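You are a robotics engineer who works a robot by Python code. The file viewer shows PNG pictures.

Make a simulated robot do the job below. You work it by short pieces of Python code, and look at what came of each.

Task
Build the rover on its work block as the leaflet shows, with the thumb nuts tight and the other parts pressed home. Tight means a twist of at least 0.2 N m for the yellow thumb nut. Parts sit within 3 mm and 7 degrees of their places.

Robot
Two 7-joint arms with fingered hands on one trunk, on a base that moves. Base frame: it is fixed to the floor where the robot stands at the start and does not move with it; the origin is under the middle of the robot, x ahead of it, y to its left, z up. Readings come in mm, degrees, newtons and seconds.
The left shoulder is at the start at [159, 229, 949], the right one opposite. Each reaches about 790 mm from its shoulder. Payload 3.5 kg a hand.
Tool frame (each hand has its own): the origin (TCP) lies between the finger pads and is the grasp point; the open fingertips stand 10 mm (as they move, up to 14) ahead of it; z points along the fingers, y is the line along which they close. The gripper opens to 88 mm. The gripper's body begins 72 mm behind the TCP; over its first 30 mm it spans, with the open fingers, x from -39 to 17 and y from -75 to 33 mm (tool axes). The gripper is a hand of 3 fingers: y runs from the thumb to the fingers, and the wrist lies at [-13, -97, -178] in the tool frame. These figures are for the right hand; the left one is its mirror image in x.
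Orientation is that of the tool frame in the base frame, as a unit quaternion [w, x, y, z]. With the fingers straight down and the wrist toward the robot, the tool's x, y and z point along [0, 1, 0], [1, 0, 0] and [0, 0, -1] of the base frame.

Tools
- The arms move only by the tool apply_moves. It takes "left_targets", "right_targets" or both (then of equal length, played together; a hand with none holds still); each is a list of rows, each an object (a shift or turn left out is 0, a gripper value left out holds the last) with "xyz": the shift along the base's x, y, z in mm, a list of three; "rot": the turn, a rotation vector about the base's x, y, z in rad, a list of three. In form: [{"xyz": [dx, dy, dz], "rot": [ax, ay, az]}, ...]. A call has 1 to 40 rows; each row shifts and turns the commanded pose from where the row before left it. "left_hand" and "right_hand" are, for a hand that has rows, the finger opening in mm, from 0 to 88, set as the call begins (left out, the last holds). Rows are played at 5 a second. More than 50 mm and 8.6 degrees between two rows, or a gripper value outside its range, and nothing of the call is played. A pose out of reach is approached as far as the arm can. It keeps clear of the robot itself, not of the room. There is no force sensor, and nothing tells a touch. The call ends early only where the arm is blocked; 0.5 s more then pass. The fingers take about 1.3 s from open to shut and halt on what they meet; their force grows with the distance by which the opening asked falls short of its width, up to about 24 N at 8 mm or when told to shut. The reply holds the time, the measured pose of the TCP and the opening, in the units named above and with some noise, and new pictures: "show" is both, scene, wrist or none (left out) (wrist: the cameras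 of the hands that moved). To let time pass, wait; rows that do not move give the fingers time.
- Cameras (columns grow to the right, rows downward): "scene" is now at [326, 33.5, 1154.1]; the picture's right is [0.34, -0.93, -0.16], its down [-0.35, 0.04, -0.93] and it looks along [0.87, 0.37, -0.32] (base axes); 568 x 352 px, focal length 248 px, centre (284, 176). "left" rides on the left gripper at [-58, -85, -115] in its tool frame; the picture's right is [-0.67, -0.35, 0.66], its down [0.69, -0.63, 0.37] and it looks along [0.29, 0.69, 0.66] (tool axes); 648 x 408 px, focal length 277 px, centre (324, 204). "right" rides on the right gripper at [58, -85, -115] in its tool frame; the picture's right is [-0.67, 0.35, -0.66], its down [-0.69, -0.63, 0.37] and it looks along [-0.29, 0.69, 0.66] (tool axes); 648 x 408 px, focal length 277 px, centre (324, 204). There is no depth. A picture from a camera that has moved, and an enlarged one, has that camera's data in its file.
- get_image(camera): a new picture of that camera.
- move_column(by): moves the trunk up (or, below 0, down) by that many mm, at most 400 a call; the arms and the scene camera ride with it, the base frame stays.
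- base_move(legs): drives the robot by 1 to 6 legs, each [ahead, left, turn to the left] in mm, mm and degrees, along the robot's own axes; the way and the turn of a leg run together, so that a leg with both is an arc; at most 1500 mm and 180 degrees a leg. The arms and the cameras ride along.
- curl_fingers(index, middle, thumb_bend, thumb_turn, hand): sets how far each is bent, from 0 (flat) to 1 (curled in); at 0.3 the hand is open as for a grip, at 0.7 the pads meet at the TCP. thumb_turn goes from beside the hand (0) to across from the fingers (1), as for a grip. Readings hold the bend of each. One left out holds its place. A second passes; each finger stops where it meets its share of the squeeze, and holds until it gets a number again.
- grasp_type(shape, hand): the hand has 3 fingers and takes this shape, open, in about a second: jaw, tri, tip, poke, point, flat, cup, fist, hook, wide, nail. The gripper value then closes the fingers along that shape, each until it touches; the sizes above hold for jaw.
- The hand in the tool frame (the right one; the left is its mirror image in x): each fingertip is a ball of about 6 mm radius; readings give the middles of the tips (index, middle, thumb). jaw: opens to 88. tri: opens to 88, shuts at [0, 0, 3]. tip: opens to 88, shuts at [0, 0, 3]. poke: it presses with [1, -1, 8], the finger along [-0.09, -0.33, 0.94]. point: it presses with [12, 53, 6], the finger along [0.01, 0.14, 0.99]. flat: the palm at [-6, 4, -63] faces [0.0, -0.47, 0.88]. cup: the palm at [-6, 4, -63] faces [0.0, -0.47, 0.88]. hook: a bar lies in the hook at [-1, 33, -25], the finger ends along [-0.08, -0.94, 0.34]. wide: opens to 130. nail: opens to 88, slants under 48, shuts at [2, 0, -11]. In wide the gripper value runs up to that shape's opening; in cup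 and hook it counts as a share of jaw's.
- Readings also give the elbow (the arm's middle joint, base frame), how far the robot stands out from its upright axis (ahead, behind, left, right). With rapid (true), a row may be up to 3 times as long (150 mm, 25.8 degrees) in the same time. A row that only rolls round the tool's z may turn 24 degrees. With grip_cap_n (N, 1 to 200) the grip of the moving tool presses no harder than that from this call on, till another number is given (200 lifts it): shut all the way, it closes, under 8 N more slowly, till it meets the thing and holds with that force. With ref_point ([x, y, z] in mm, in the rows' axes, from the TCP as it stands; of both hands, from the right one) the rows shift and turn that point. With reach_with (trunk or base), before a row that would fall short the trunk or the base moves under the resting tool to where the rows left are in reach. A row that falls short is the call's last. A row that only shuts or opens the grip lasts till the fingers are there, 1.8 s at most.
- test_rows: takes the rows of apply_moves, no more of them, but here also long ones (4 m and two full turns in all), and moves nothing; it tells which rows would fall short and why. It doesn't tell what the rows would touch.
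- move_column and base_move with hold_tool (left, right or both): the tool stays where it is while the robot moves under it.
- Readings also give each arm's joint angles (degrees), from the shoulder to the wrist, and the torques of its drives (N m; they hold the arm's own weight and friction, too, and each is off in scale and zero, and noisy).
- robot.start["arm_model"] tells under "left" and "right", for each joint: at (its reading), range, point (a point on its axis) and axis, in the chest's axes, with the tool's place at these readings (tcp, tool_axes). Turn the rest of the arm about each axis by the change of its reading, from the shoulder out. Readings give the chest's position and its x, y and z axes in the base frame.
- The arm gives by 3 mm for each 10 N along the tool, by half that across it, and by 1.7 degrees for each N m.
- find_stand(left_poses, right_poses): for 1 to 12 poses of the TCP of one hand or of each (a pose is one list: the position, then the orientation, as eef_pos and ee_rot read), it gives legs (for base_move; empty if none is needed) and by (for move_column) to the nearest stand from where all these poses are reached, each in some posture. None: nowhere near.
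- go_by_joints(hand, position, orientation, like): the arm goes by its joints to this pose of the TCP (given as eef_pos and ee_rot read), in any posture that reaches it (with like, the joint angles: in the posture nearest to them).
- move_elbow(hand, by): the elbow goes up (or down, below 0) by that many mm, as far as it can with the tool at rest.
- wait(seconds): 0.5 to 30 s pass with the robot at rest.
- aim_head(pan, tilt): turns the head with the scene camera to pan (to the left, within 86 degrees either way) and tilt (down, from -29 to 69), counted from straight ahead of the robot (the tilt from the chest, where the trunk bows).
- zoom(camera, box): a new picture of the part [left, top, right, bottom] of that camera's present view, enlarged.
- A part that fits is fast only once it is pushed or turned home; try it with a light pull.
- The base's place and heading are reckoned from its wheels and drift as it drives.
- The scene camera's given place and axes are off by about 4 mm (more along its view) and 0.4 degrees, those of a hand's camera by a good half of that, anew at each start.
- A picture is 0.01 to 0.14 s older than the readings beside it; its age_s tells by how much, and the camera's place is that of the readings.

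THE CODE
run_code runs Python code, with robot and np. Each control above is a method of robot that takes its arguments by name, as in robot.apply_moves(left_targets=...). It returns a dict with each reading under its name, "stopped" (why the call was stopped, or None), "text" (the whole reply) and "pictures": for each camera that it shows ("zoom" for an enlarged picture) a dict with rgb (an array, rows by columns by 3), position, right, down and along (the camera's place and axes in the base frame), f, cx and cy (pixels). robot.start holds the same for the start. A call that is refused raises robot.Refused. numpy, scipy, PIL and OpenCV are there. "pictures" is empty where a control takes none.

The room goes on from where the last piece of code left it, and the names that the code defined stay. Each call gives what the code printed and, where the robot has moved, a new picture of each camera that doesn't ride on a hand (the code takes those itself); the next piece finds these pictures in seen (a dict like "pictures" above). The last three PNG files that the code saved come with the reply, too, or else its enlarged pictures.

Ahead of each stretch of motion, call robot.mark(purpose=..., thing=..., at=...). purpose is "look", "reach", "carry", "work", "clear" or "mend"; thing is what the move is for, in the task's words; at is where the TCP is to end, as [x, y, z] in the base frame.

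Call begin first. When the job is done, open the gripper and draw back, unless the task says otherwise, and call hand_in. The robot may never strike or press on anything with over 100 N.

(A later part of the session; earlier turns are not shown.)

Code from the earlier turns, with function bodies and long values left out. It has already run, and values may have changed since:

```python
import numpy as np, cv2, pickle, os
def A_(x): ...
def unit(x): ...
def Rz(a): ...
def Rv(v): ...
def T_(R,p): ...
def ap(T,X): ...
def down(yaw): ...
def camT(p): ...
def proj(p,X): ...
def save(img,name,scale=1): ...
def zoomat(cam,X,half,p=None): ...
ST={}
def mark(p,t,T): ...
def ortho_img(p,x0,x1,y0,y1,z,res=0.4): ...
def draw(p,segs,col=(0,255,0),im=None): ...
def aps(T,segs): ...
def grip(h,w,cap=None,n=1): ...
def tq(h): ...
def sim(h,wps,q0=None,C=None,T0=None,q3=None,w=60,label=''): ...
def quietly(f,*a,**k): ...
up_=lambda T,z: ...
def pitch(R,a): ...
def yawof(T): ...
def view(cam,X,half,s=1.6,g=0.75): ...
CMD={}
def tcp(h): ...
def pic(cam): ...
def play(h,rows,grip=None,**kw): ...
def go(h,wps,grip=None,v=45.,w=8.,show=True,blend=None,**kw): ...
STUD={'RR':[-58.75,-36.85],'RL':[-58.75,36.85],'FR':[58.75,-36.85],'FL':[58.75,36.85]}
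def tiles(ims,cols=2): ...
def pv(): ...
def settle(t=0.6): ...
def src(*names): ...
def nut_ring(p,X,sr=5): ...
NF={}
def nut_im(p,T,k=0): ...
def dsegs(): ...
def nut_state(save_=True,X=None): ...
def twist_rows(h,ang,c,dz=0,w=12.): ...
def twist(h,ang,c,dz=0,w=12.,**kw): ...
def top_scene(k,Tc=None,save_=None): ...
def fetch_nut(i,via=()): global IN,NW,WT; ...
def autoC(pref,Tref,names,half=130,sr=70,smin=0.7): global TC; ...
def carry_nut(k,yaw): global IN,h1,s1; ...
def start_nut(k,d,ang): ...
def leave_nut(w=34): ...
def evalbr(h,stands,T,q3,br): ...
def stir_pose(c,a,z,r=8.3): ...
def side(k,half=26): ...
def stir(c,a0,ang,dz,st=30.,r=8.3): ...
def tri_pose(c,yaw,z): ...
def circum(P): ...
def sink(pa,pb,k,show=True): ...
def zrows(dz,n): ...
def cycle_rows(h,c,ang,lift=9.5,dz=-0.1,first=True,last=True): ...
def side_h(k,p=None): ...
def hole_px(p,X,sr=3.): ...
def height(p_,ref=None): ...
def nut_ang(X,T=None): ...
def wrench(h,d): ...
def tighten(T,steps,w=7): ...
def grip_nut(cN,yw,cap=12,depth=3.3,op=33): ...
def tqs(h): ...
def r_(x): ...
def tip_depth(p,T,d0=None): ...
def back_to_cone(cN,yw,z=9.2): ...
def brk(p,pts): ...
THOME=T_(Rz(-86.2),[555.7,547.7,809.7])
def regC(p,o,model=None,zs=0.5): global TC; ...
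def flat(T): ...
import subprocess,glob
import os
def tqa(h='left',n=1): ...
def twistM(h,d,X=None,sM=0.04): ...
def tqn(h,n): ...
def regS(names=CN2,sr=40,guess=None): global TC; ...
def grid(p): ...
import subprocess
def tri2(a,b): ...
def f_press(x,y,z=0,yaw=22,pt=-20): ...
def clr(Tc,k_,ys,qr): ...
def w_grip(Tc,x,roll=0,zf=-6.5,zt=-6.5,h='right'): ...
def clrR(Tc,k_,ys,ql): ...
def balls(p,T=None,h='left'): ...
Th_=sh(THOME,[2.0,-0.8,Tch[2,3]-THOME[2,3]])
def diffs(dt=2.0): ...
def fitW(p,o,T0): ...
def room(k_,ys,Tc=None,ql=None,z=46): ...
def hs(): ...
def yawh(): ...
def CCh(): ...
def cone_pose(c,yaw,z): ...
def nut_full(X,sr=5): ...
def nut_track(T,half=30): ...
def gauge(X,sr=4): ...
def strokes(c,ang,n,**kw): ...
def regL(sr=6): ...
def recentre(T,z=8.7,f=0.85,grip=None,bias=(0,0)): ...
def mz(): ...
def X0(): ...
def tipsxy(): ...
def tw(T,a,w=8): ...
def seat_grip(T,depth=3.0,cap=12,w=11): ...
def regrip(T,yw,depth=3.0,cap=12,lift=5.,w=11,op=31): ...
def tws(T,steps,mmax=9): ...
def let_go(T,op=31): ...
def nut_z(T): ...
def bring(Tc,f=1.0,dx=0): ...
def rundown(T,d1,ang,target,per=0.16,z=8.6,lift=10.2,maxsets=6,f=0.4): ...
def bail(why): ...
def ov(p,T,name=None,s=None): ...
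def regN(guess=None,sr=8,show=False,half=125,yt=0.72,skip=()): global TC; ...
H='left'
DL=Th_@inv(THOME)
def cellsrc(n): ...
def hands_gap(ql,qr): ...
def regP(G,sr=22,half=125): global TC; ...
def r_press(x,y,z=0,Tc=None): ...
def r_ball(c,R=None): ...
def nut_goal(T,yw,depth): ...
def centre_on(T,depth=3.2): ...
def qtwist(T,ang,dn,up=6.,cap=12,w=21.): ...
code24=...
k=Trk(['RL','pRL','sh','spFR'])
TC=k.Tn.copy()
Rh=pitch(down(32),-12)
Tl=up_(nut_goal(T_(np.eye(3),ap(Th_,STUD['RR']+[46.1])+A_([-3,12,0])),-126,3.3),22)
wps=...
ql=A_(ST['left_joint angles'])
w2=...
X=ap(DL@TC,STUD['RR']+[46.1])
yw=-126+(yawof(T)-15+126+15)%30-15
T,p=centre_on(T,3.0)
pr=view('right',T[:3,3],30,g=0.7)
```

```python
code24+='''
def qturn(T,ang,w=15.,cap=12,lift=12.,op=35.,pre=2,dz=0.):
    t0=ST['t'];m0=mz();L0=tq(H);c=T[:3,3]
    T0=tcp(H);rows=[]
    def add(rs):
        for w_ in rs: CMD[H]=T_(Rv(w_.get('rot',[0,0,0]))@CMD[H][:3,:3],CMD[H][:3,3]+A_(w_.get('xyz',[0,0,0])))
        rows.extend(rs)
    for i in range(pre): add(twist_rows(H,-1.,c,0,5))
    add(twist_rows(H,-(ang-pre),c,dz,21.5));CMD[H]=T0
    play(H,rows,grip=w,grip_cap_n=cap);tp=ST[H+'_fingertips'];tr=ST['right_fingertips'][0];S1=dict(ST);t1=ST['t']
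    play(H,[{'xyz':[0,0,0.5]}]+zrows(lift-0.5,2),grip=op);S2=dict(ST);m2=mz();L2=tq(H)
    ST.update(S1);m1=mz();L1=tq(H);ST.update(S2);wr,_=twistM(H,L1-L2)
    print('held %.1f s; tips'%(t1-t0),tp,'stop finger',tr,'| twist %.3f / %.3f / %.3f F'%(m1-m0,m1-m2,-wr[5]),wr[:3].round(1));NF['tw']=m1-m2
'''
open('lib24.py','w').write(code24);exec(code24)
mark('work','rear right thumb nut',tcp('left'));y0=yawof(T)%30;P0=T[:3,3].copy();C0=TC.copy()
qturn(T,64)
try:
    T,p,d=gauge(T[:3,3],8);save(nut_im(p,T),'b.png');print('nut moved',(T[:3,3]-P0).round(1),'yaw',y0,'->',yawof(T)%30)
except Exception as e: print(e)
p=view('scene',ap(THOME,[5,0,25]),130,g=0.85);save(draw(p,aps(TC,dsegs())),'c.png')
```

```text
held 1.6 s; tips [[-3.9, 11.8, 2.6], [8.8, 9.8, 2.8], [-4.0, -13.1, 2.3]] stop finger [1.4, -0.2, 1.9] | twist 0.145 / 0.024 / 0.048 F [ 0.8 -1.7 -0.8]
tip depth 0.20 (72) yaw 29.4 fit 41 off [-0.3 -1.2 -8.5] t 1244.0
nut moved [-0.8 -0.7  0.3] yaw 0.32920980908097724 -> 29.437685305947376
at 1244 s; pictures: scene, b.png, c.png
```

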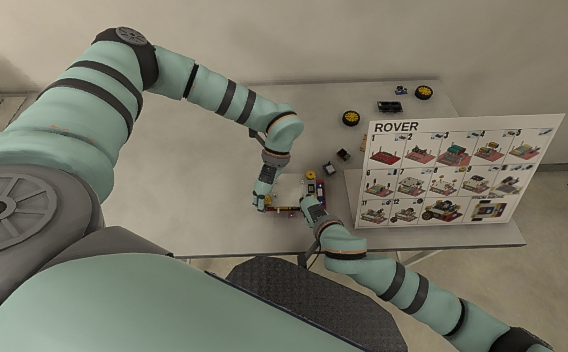

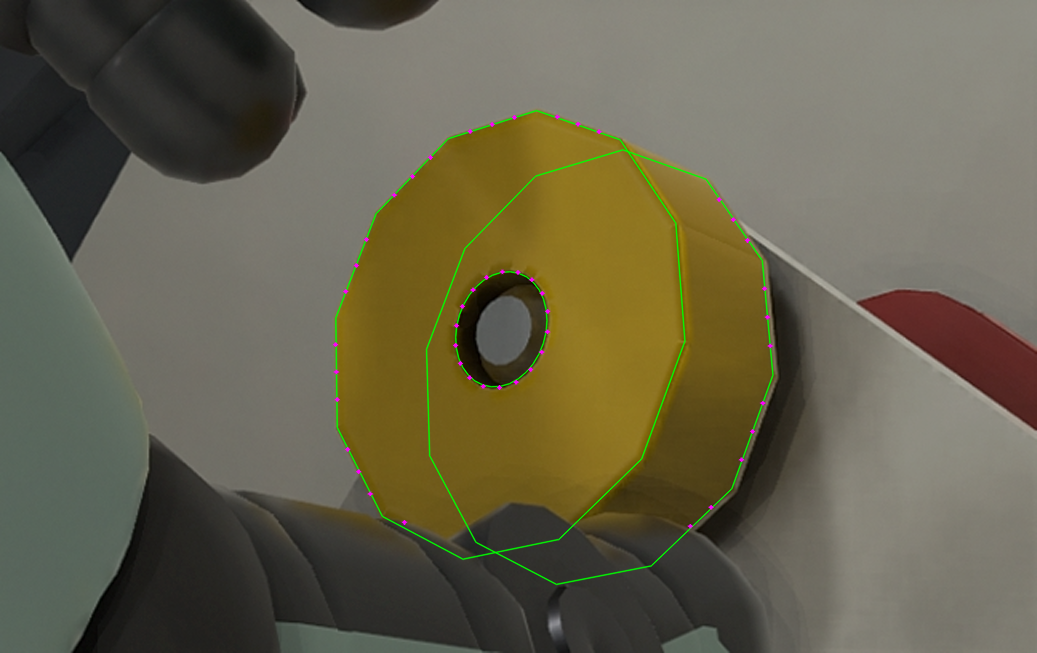

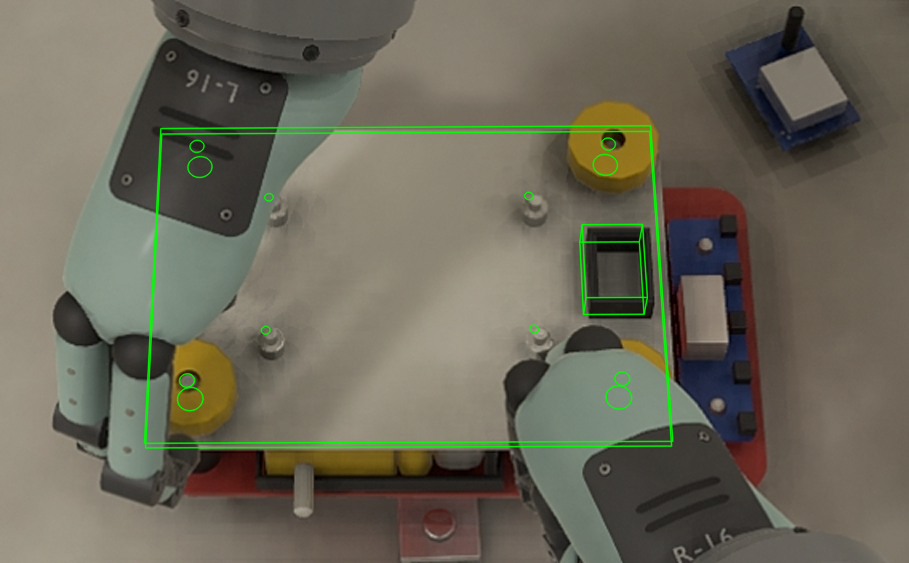

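```python
fs_=sorted(glob.glob('pics/*_zoom.png'),key=lambda f:int(os.path.basename(f).split('_')[0]));print(fs_[-8:])
from PIL import Image
for f in fs_[-6:]:
    im=Image.open(f);print(f,im.size,{k_:str(v)[:260] for k_,v in im.info.items()})
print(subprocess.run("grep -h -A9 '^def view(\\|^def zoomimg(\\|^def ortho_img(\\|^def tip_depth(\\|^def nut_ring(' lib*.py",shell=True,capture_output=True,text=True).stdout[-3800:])
```

```text
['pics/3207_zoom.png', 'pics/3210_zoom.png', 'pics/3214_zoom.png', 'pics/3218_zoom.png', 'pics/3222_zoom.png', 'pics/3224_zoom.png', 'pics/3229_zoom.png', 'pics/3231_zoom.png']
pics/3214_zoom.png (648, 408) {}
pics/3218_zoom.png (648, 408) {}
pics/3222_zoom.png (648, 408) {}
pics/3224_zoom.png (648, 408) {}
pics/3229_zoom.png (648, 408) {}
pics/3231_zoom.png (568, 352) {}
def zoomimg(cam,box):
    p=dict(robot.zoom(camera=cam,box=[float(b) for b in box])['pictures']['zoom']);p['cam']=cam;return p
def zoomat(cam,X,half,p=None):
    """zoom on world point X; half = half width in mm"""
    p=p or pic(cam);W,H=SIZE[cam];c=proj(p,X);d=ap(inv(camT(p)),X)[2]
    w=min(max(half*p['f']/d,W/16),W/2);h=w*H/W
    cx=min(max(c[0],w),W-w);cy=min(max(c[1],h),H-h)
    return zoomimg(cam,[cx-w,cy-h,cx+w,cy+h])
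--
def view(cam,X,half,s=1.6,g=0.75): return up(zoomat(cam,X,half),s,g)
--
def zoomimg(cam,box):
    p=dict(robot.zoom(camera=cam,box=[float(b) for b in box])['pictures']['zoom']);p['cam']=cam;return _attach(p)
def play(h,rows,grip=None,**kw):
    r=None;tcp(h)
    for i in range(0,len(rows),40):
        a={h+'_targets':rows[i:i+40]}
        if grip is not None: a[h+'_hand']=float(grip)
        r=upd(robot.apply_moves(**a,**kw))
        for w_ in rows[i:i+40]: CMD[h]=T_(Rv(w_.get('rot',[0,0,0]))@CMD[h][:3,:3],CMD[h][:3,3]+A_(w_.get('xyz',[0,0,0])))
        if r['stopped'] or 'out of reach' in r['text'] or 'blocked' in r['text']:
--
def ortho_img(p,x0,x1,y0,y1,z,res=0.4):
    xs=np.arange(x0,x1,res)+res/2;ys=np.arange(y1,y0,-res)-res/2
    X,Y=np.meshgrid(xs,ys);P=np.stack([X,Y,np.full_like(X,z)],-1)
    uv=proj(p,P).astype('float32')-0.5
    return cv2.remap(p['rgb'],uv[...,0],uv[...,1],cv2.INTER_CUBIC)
at 1244 s; pictures: none, as the robot has not moved
```

```python
Tn,pn=nut_full(T[:3,3],3)
raw0=A_(Image.open('pics/3222_zoom.png').convert('RGB'));save(tiles([A_(Image.open('pics/%d_zoom.png'%n).convert('RGB')) for n in (3218,3222,3224,3229)],2),'a.png')
def nut_top(p,T,res=0.05,R=14):
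    c=T[:3,3];return ortho_img(p,c[0]-R,c[0]+R,c[1]-R,c[1]+R,c[2],res)
def hp(im):
    g=np.log(im[...,:2].astype('float32').mean(2)+5);return np.clip(128+(cv2.GaussianBlur(g,(0,0),4)-cv2.GaussianBlur(g,(0,0),30))*3500,0,255).astype('uint8')
o=nut_top(pn,Tn);save(np.hstack([o,np.dstack([hp(o)]*3)]),'b.png')
```

```text
at 1244 s; pictures: a.png, b.png
```

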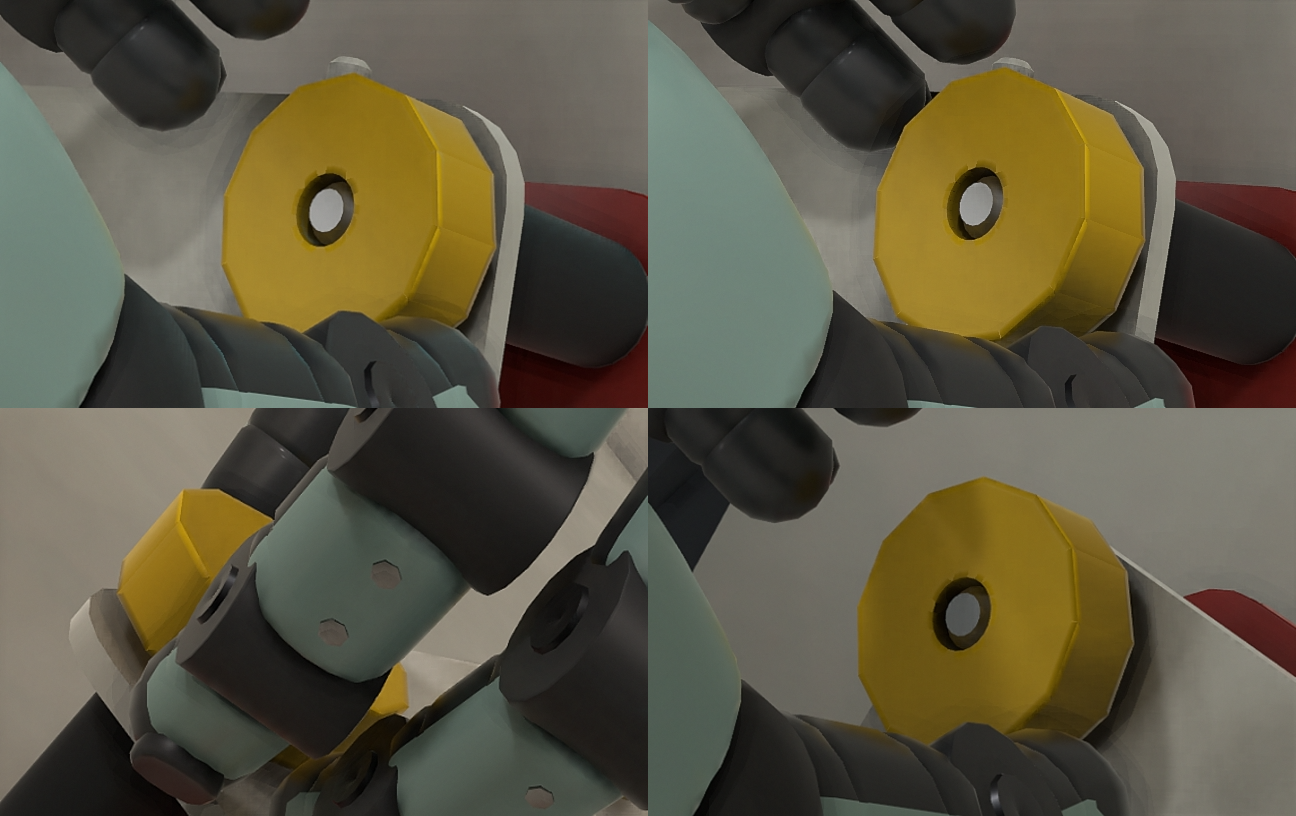

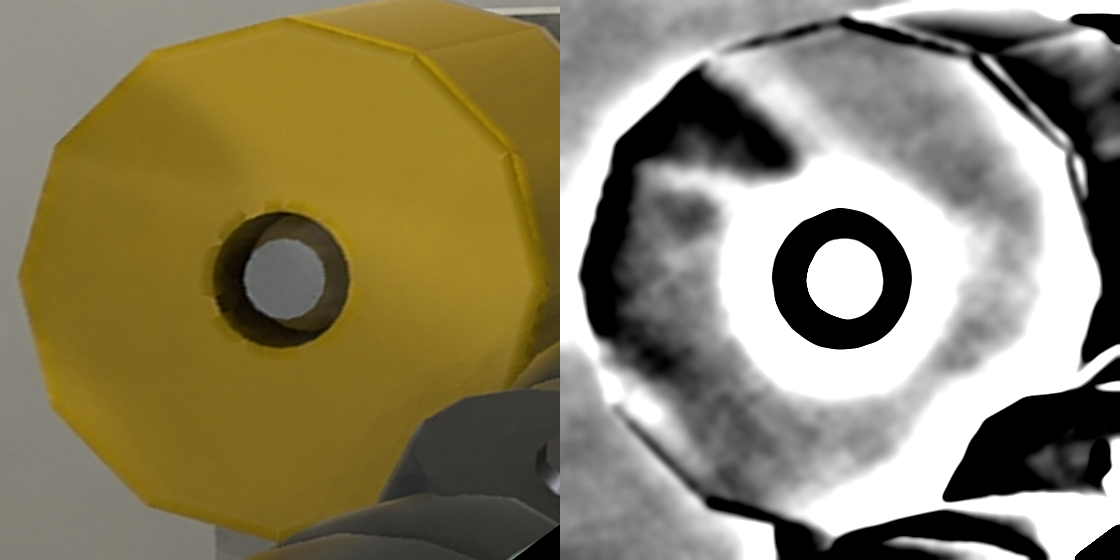

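```python
code24+='''
def back_to(T,yw,depth=3.0,hov=8.):
    """turn the lifted, open hand back over the nut"""
    a=yw-yawh();Tg=up_(nut_goal(T,yw,depth),hov)
    if abs(a)>24: twist(H,a-np.sign(a)*7,T[:3,3],0,w=22)
    go(H,[(Tg,8)],show=False);settle(0.3)
def flat_yaw(T,near): return near+(yawof(T)-15-near+15)%30-15
def qturn(T,angs,w=15.,cap=12,lift=12.,op=35.,pre=2,dz=0.,shots=True):
    t0=ST['t'];m0=mz();c=T[:3,3];log=[];NF['shots']=[]
    for j,ang in enumerate(angs):
        T0=tcp(H);rows=[]
        def add(rs):
            for w_ in rs: CMD[H]=T_(Rv(w_.get('rot',[0,0,0]))@CMD[H][:3,:3],CMD[H][:3,3]+A_(w_.get('xyz',[0,0,0])))
            rows.extend(rs)
        for i in range(pre if j==0 else 0): add(twist_rows(H,-1.,c,0,5))
        add(twist_rows(H,-(ang-(pre if j==0 else 0)),c,dz,21.5));CMD[H]=T0
        play(H,rows,**(dict(grip=w,grip_cap_n=cap) if j==0 else {}));S1=dict(ST);m1=mz()
        log.append('t %.1f hand %.0f tips %s w %.1f m %.3f stop finger %s'%(ST['t']-t0,yawh(),ST[H+'_fingertips'],ST[H+'_gripper_width'],m1-m0,ST['right_fingertips'][0]))
        if shots: NF['shots'].append(zoomat(H,c,30,p=dict(NF['cam'],**NF['camf'](tcp(H)))) if False else None)
    L1=tq(H);quietly(grip,H,op,cap);m2=mz();wr,_=twistM(H,L1-tq(H));log.append('open t %.1f twist %.3f / %.3f F %s'%(ST['t']-t0,m1-m2,-wr[5],wr[:3].round(1)));NF['tw']=m1-m2
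    play(H,zrows(lift,2));print('\\n'.join(log))
def after(T,sr=8):
    P0=T[:3,3].copy();y0=yawof(T)%30;T,p,d=gauge(P0,sr);save(nut_im(p,T),'b.png');print('nut moved',(T[:3,3]-P0).round(1),'turned %.1f (mod 30)'%((y0-yawof(T))%30));return T,p
'''
open('lib24.py','w').write(code24);exec(code24)
yw=flat_yaw(T,-165);back_to(T,yw);T,p=centre_on(T,3.0)
qturn(T,[34],shots=False)
try: T,p=after(T)
except Exception as e: print(e)
p=view('scene',ap(THOME,[5,0,25]),130,g=0.85);save(draw(p,aps(TC,dsegs())),'c.png')
```

```text
corr [ 0.2 -1.  -7.7] in tool [ 1.6 -0.8 -0.4] yaw 29.6 flat off -0 depth 0.20 m 0.009
t 1.3 hand -200 tips [[-4.7, 13.5, 1.8], [10.2, 12.8, 2.3], [-2.7, -13.6, 1.8]] w 17.4 m 0.068 stop finger [1.4, -0.2, 1.9]
open t 2.6 twist 0.035 / 0.097 F [-0.6 -0.8  1.6]
tip depth 0.16 (76) yaw 29.7 fit 41 off [-0.1 -2.6 -8.8] t 1249.4
nut moved [-1.  -2.  -0.3] turned 30.0 (mod 30)
at 1249 s; pictures: scene, b.png, c.png
```

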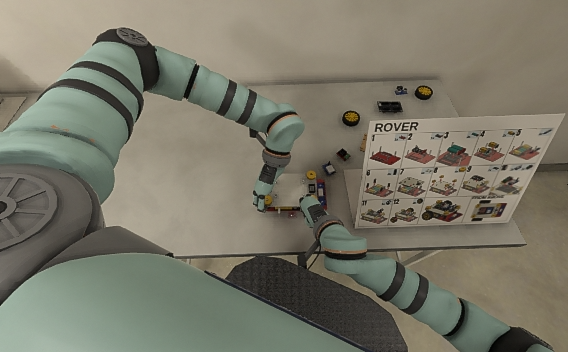

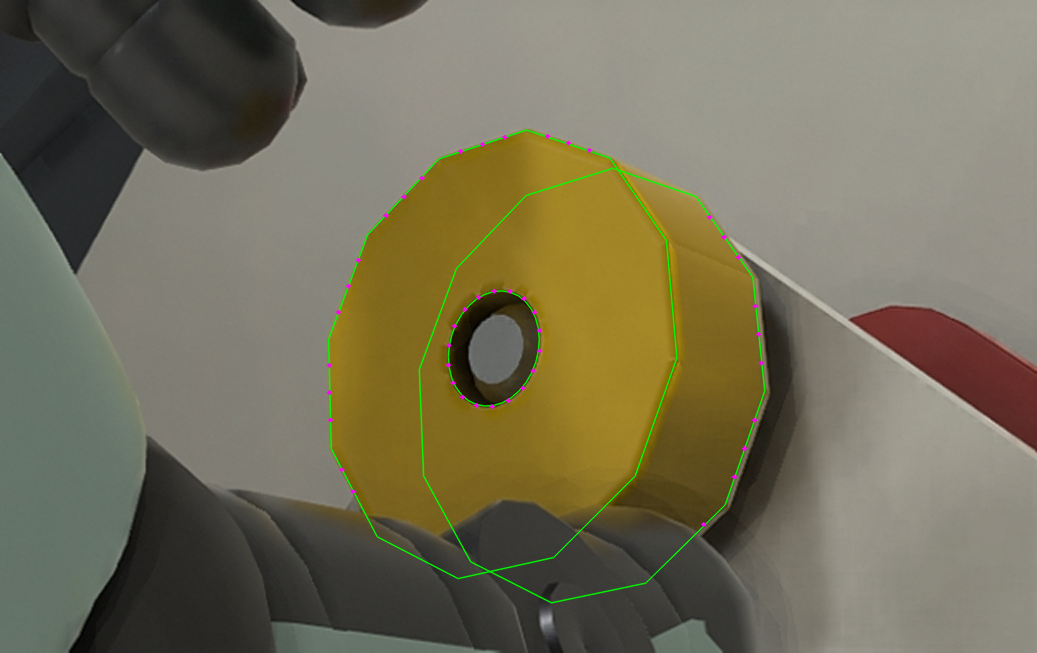

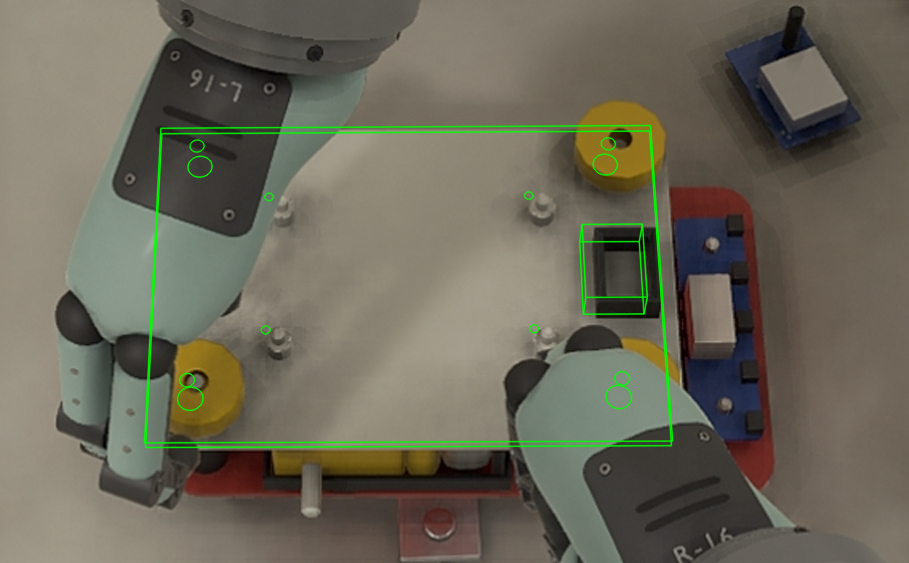

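```python
yw=flat_yaw(T,-137);back_to(T,yw);T,p=centre_on(T,3.0)
qturn(T,[49],shots=False)
try: T,p=after(T)
except Exception as e: print(e)
p=regN(sr=8,skip=('RL','FR'),yt=0.5)
```

```text
corr [ 1.2 -0.6 -8.4] in tool [ 1.6 -0.8 -0.5] yaw 29.6 flat off 0 depth 0.20 m 0.064
t 1.7 hand -184 tips [[-4.9, 11.6, 3.5], [9.1, 11.5, 2.2], [-3.4, -13.8, 2.2]] w 15.2 m 0.116 stop finger [1.4, -0.2, 1.9]
open t 3.1 twist 0.122 / 0.067 F [-0.2 -1.   1.4]
tip depth 0.20 (86) yaw 28.7 fit 41 off [ 1.4 -0.1 -9.1] t 1256.5
nut moved [ 0.4  0.3 -0.7] turned 0.9 (mod 30)
Traceback (most recent call last):
  File "code451", line 5, in <module>
    p=regN(sr=8,skip=('RL','FR'),yt=0.5)
  File "code415", line 13, in regN
    if len(o)<2: raise RuntimeError('nuts not found')
                 ^^^^^^^^^^^^^^^^^^^^^^^^^^^^^^^^^^^^
RuntimeError: nuts not found
at 1256 s; pictures: scene, b.png
```

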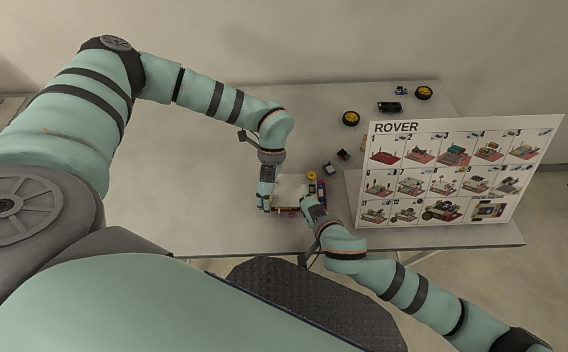

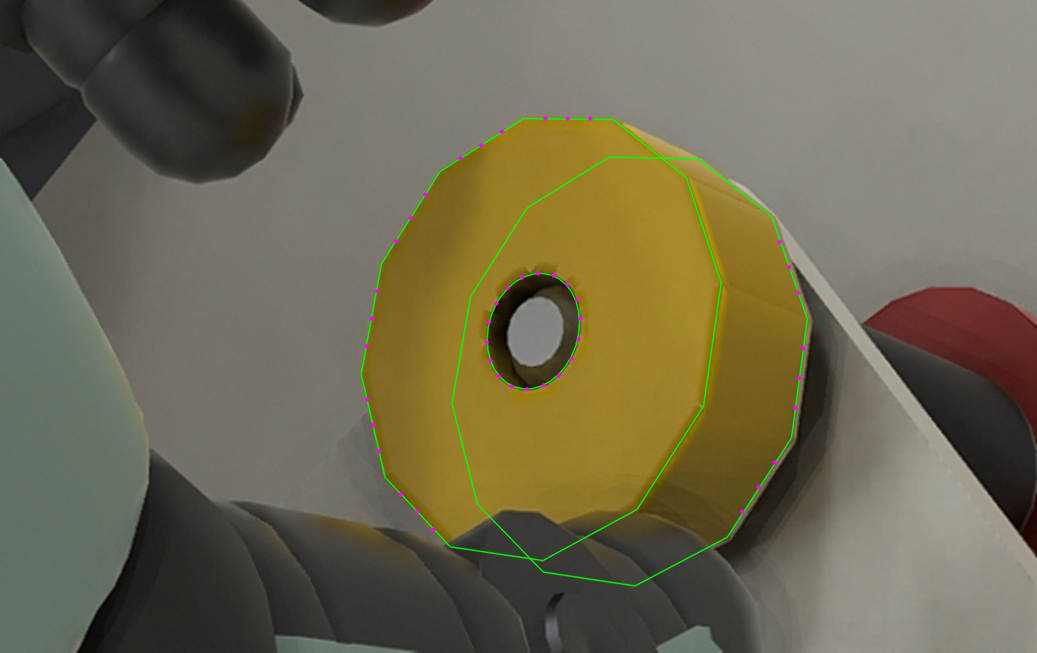

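```python
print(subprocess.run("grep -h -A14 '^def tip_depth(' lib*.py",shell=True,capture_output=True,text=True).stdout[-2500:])
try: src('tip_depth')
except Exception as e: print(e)
pl=pic('left');save(pl['rgb'],'a.png')
p=view('scene',ap(THOME,[5,0,25]),130,g=0.85);save(draw(p,aps(TC,dsegs())),'c.png')
for k_ in STUD: print(k_,proj(pl,ap(DL@TC,STUD[k_]+[46])).round())
```

```text
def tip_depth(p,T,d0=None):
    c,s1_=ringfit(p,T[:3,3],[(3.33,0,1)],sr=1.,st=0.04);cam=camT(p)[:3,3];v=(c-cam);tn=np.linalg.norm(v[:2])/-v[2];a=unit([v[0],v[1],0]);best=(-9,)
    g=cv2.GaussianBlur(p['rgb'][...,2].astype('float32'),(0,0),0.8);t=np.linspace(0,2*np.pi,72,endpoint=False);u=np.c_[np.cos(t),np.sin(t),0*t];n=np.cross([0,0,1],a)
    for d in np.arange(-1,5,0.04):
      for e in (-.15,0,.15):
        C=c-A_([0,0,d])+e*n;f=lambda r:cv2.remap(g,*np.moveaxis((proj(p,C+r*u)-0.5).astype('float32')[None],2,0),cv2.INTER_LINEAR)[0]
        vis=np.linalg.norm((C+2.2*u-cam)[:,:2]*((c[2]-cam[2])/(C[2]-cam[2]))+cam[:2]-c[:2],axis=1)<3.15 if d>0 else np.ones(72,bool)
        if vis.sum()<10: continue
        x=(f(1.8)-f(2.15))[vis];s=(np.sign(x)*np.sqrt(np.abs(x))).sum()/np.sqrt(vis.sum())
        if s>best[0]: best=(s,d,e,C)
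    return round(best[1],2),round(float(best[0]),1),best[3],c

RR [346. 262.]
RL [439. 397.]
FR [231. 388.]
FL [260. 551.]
at 1256 s; pictures: a.png, c.png
```

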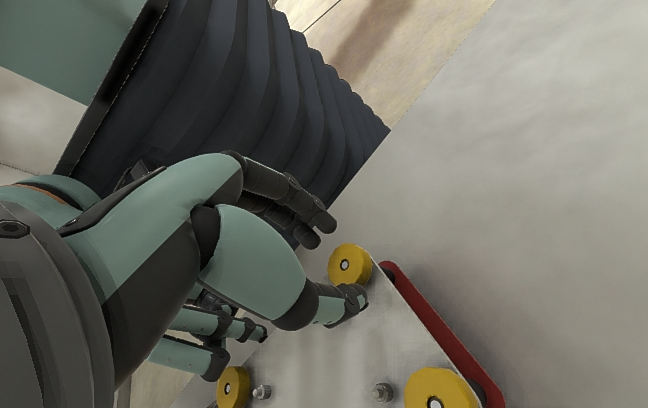

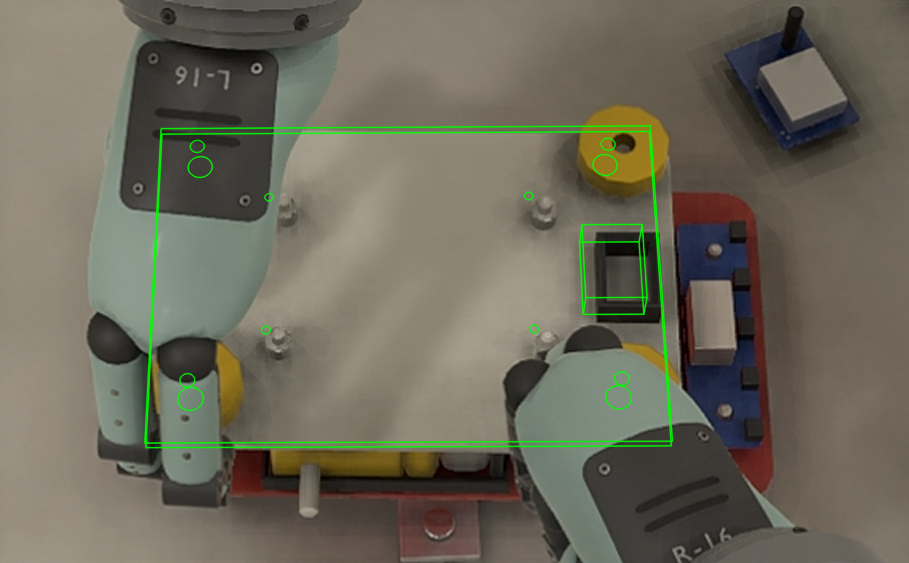

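```python
TC=T_(Rz(-0.5),[-1,-4,0])@TC if False else TC
p=regP(THOME@T_(Rz(-2.3),[-6,-4.5,0]),12)
ims=[]
for k_ in ('RR','FR','RL'):
    X=ap(DL@TC,STUD[k_]+[46.1]);pz=view('left',X,22,g=0.9);c0,s_=nut_ring(pz,X,5);Tk=T_(np.eye(3),c0)
    try: d=tip_depth(pz,Tk);print(k_,round(s_,1),(c0-X).round(1),d[:2],'view tilt',np.degrees(np.arccos(-unit(c0-camT(pz)[:3,3])[2])).round())
    except Exception as e: print(k_,e)
    ims.append(pz['rgb'])
save(ims[1],'a.png');save(ims[2],'b.png');save(ims[0],'c.png')
```

```text
['pL', 'pR', 'dkrL', 'dkfL', 'dkfR', 'dkrR'] chassis vs home [-6.2 -4.7] -2.8
RR 6.9 [0.6 1.  0. ] (np.float64(0.2), 86.2) view tilt 40.0
FR 6.0 [ 0.1 -1.3  0. ] (np.float64(0.6), 89.5) view tilt 57.0
RL 4.7 [1.1 1.1 0. ] (np.float64(-0.04), 59.6) view tilt 24.0
at 1256 s; pictures: a.png, b.png, c.png
```

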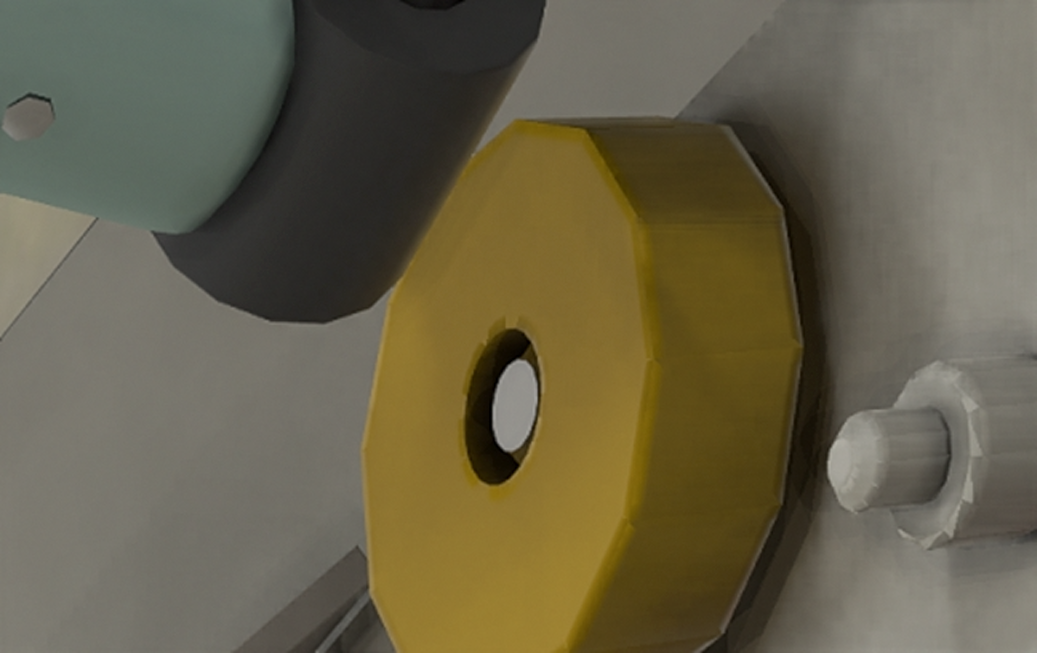

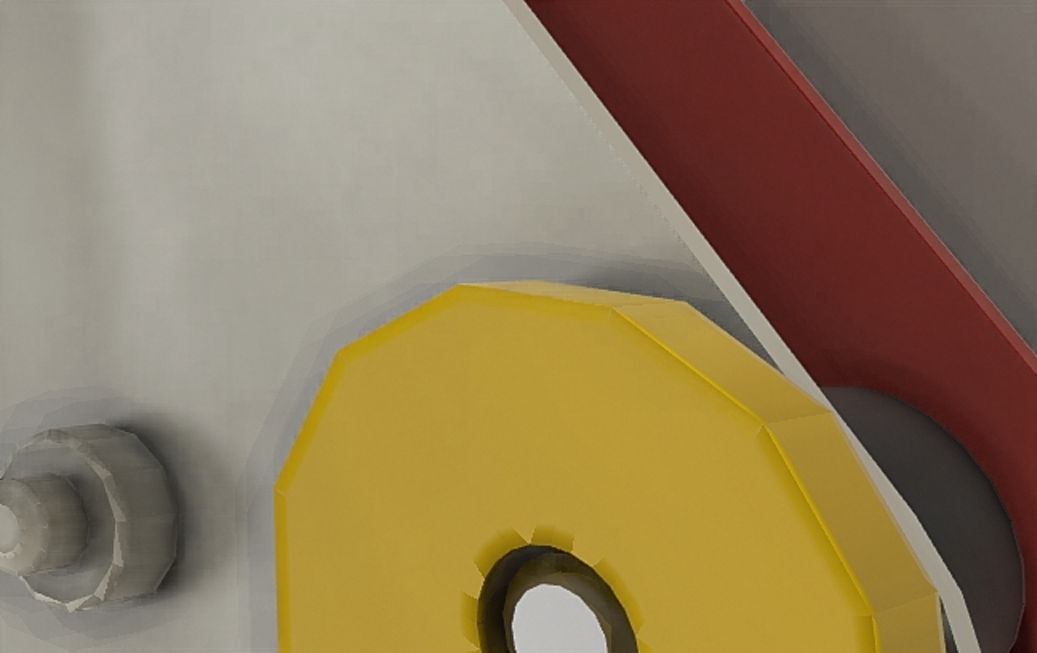

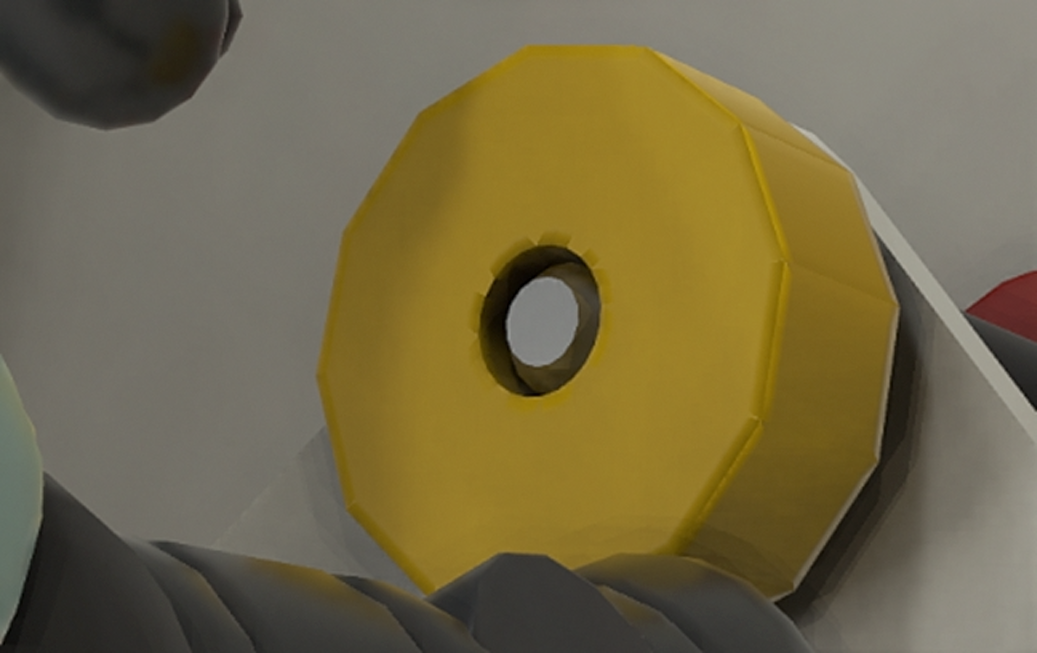

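```python
fs_=sorted(glob.glob('pics/*_zoom.png'),key=lambda f:int(os.path.basename(f).split('_')[0]))
sel=[]
for f in fs_:
    n_=int(os.path.basename(f).split('_')[0])
    if n_<1900: continue
    im=A_(Image.open(f).convert('RGB'))
    if im.shape[0]!=408: continue
    y=((im[...,0].astype(int)-im[...,2])>60).mean()
    if y>0.015: sel.append((n_,im))
print(len(sel),sel[0][0],sel[-1][0])
def sheet(items,cols=10,w=150):
    ims=[]
    for n_,im in items:
        a=cv2.resize(im[:,120:560],(w,int(w*408/440)),interpolation=cv2.INTER_AREA).copy();cv2.putText(a,str(n_),(2,12),cv2.FONT_HERSHEY_SIMPLEX,0.45,(0,255,255),1);ims.append(a)
    while len(ims)%cols: ims.append(ims[0]*0)
    return np.vstack([np.hstack(ims[i:i+cols]) for i in range(0,len(ims),cols)])
m=len(sel);print(m)
save(sheet(sel[:80]),'a.png');save(sheet(sel[80:160]),'b.png');save(sheet(sel[160:240]),'c.png')
```

```text
297 1905 3279
297
at 1256 s; pictures: a.png, b.png, c.png
```

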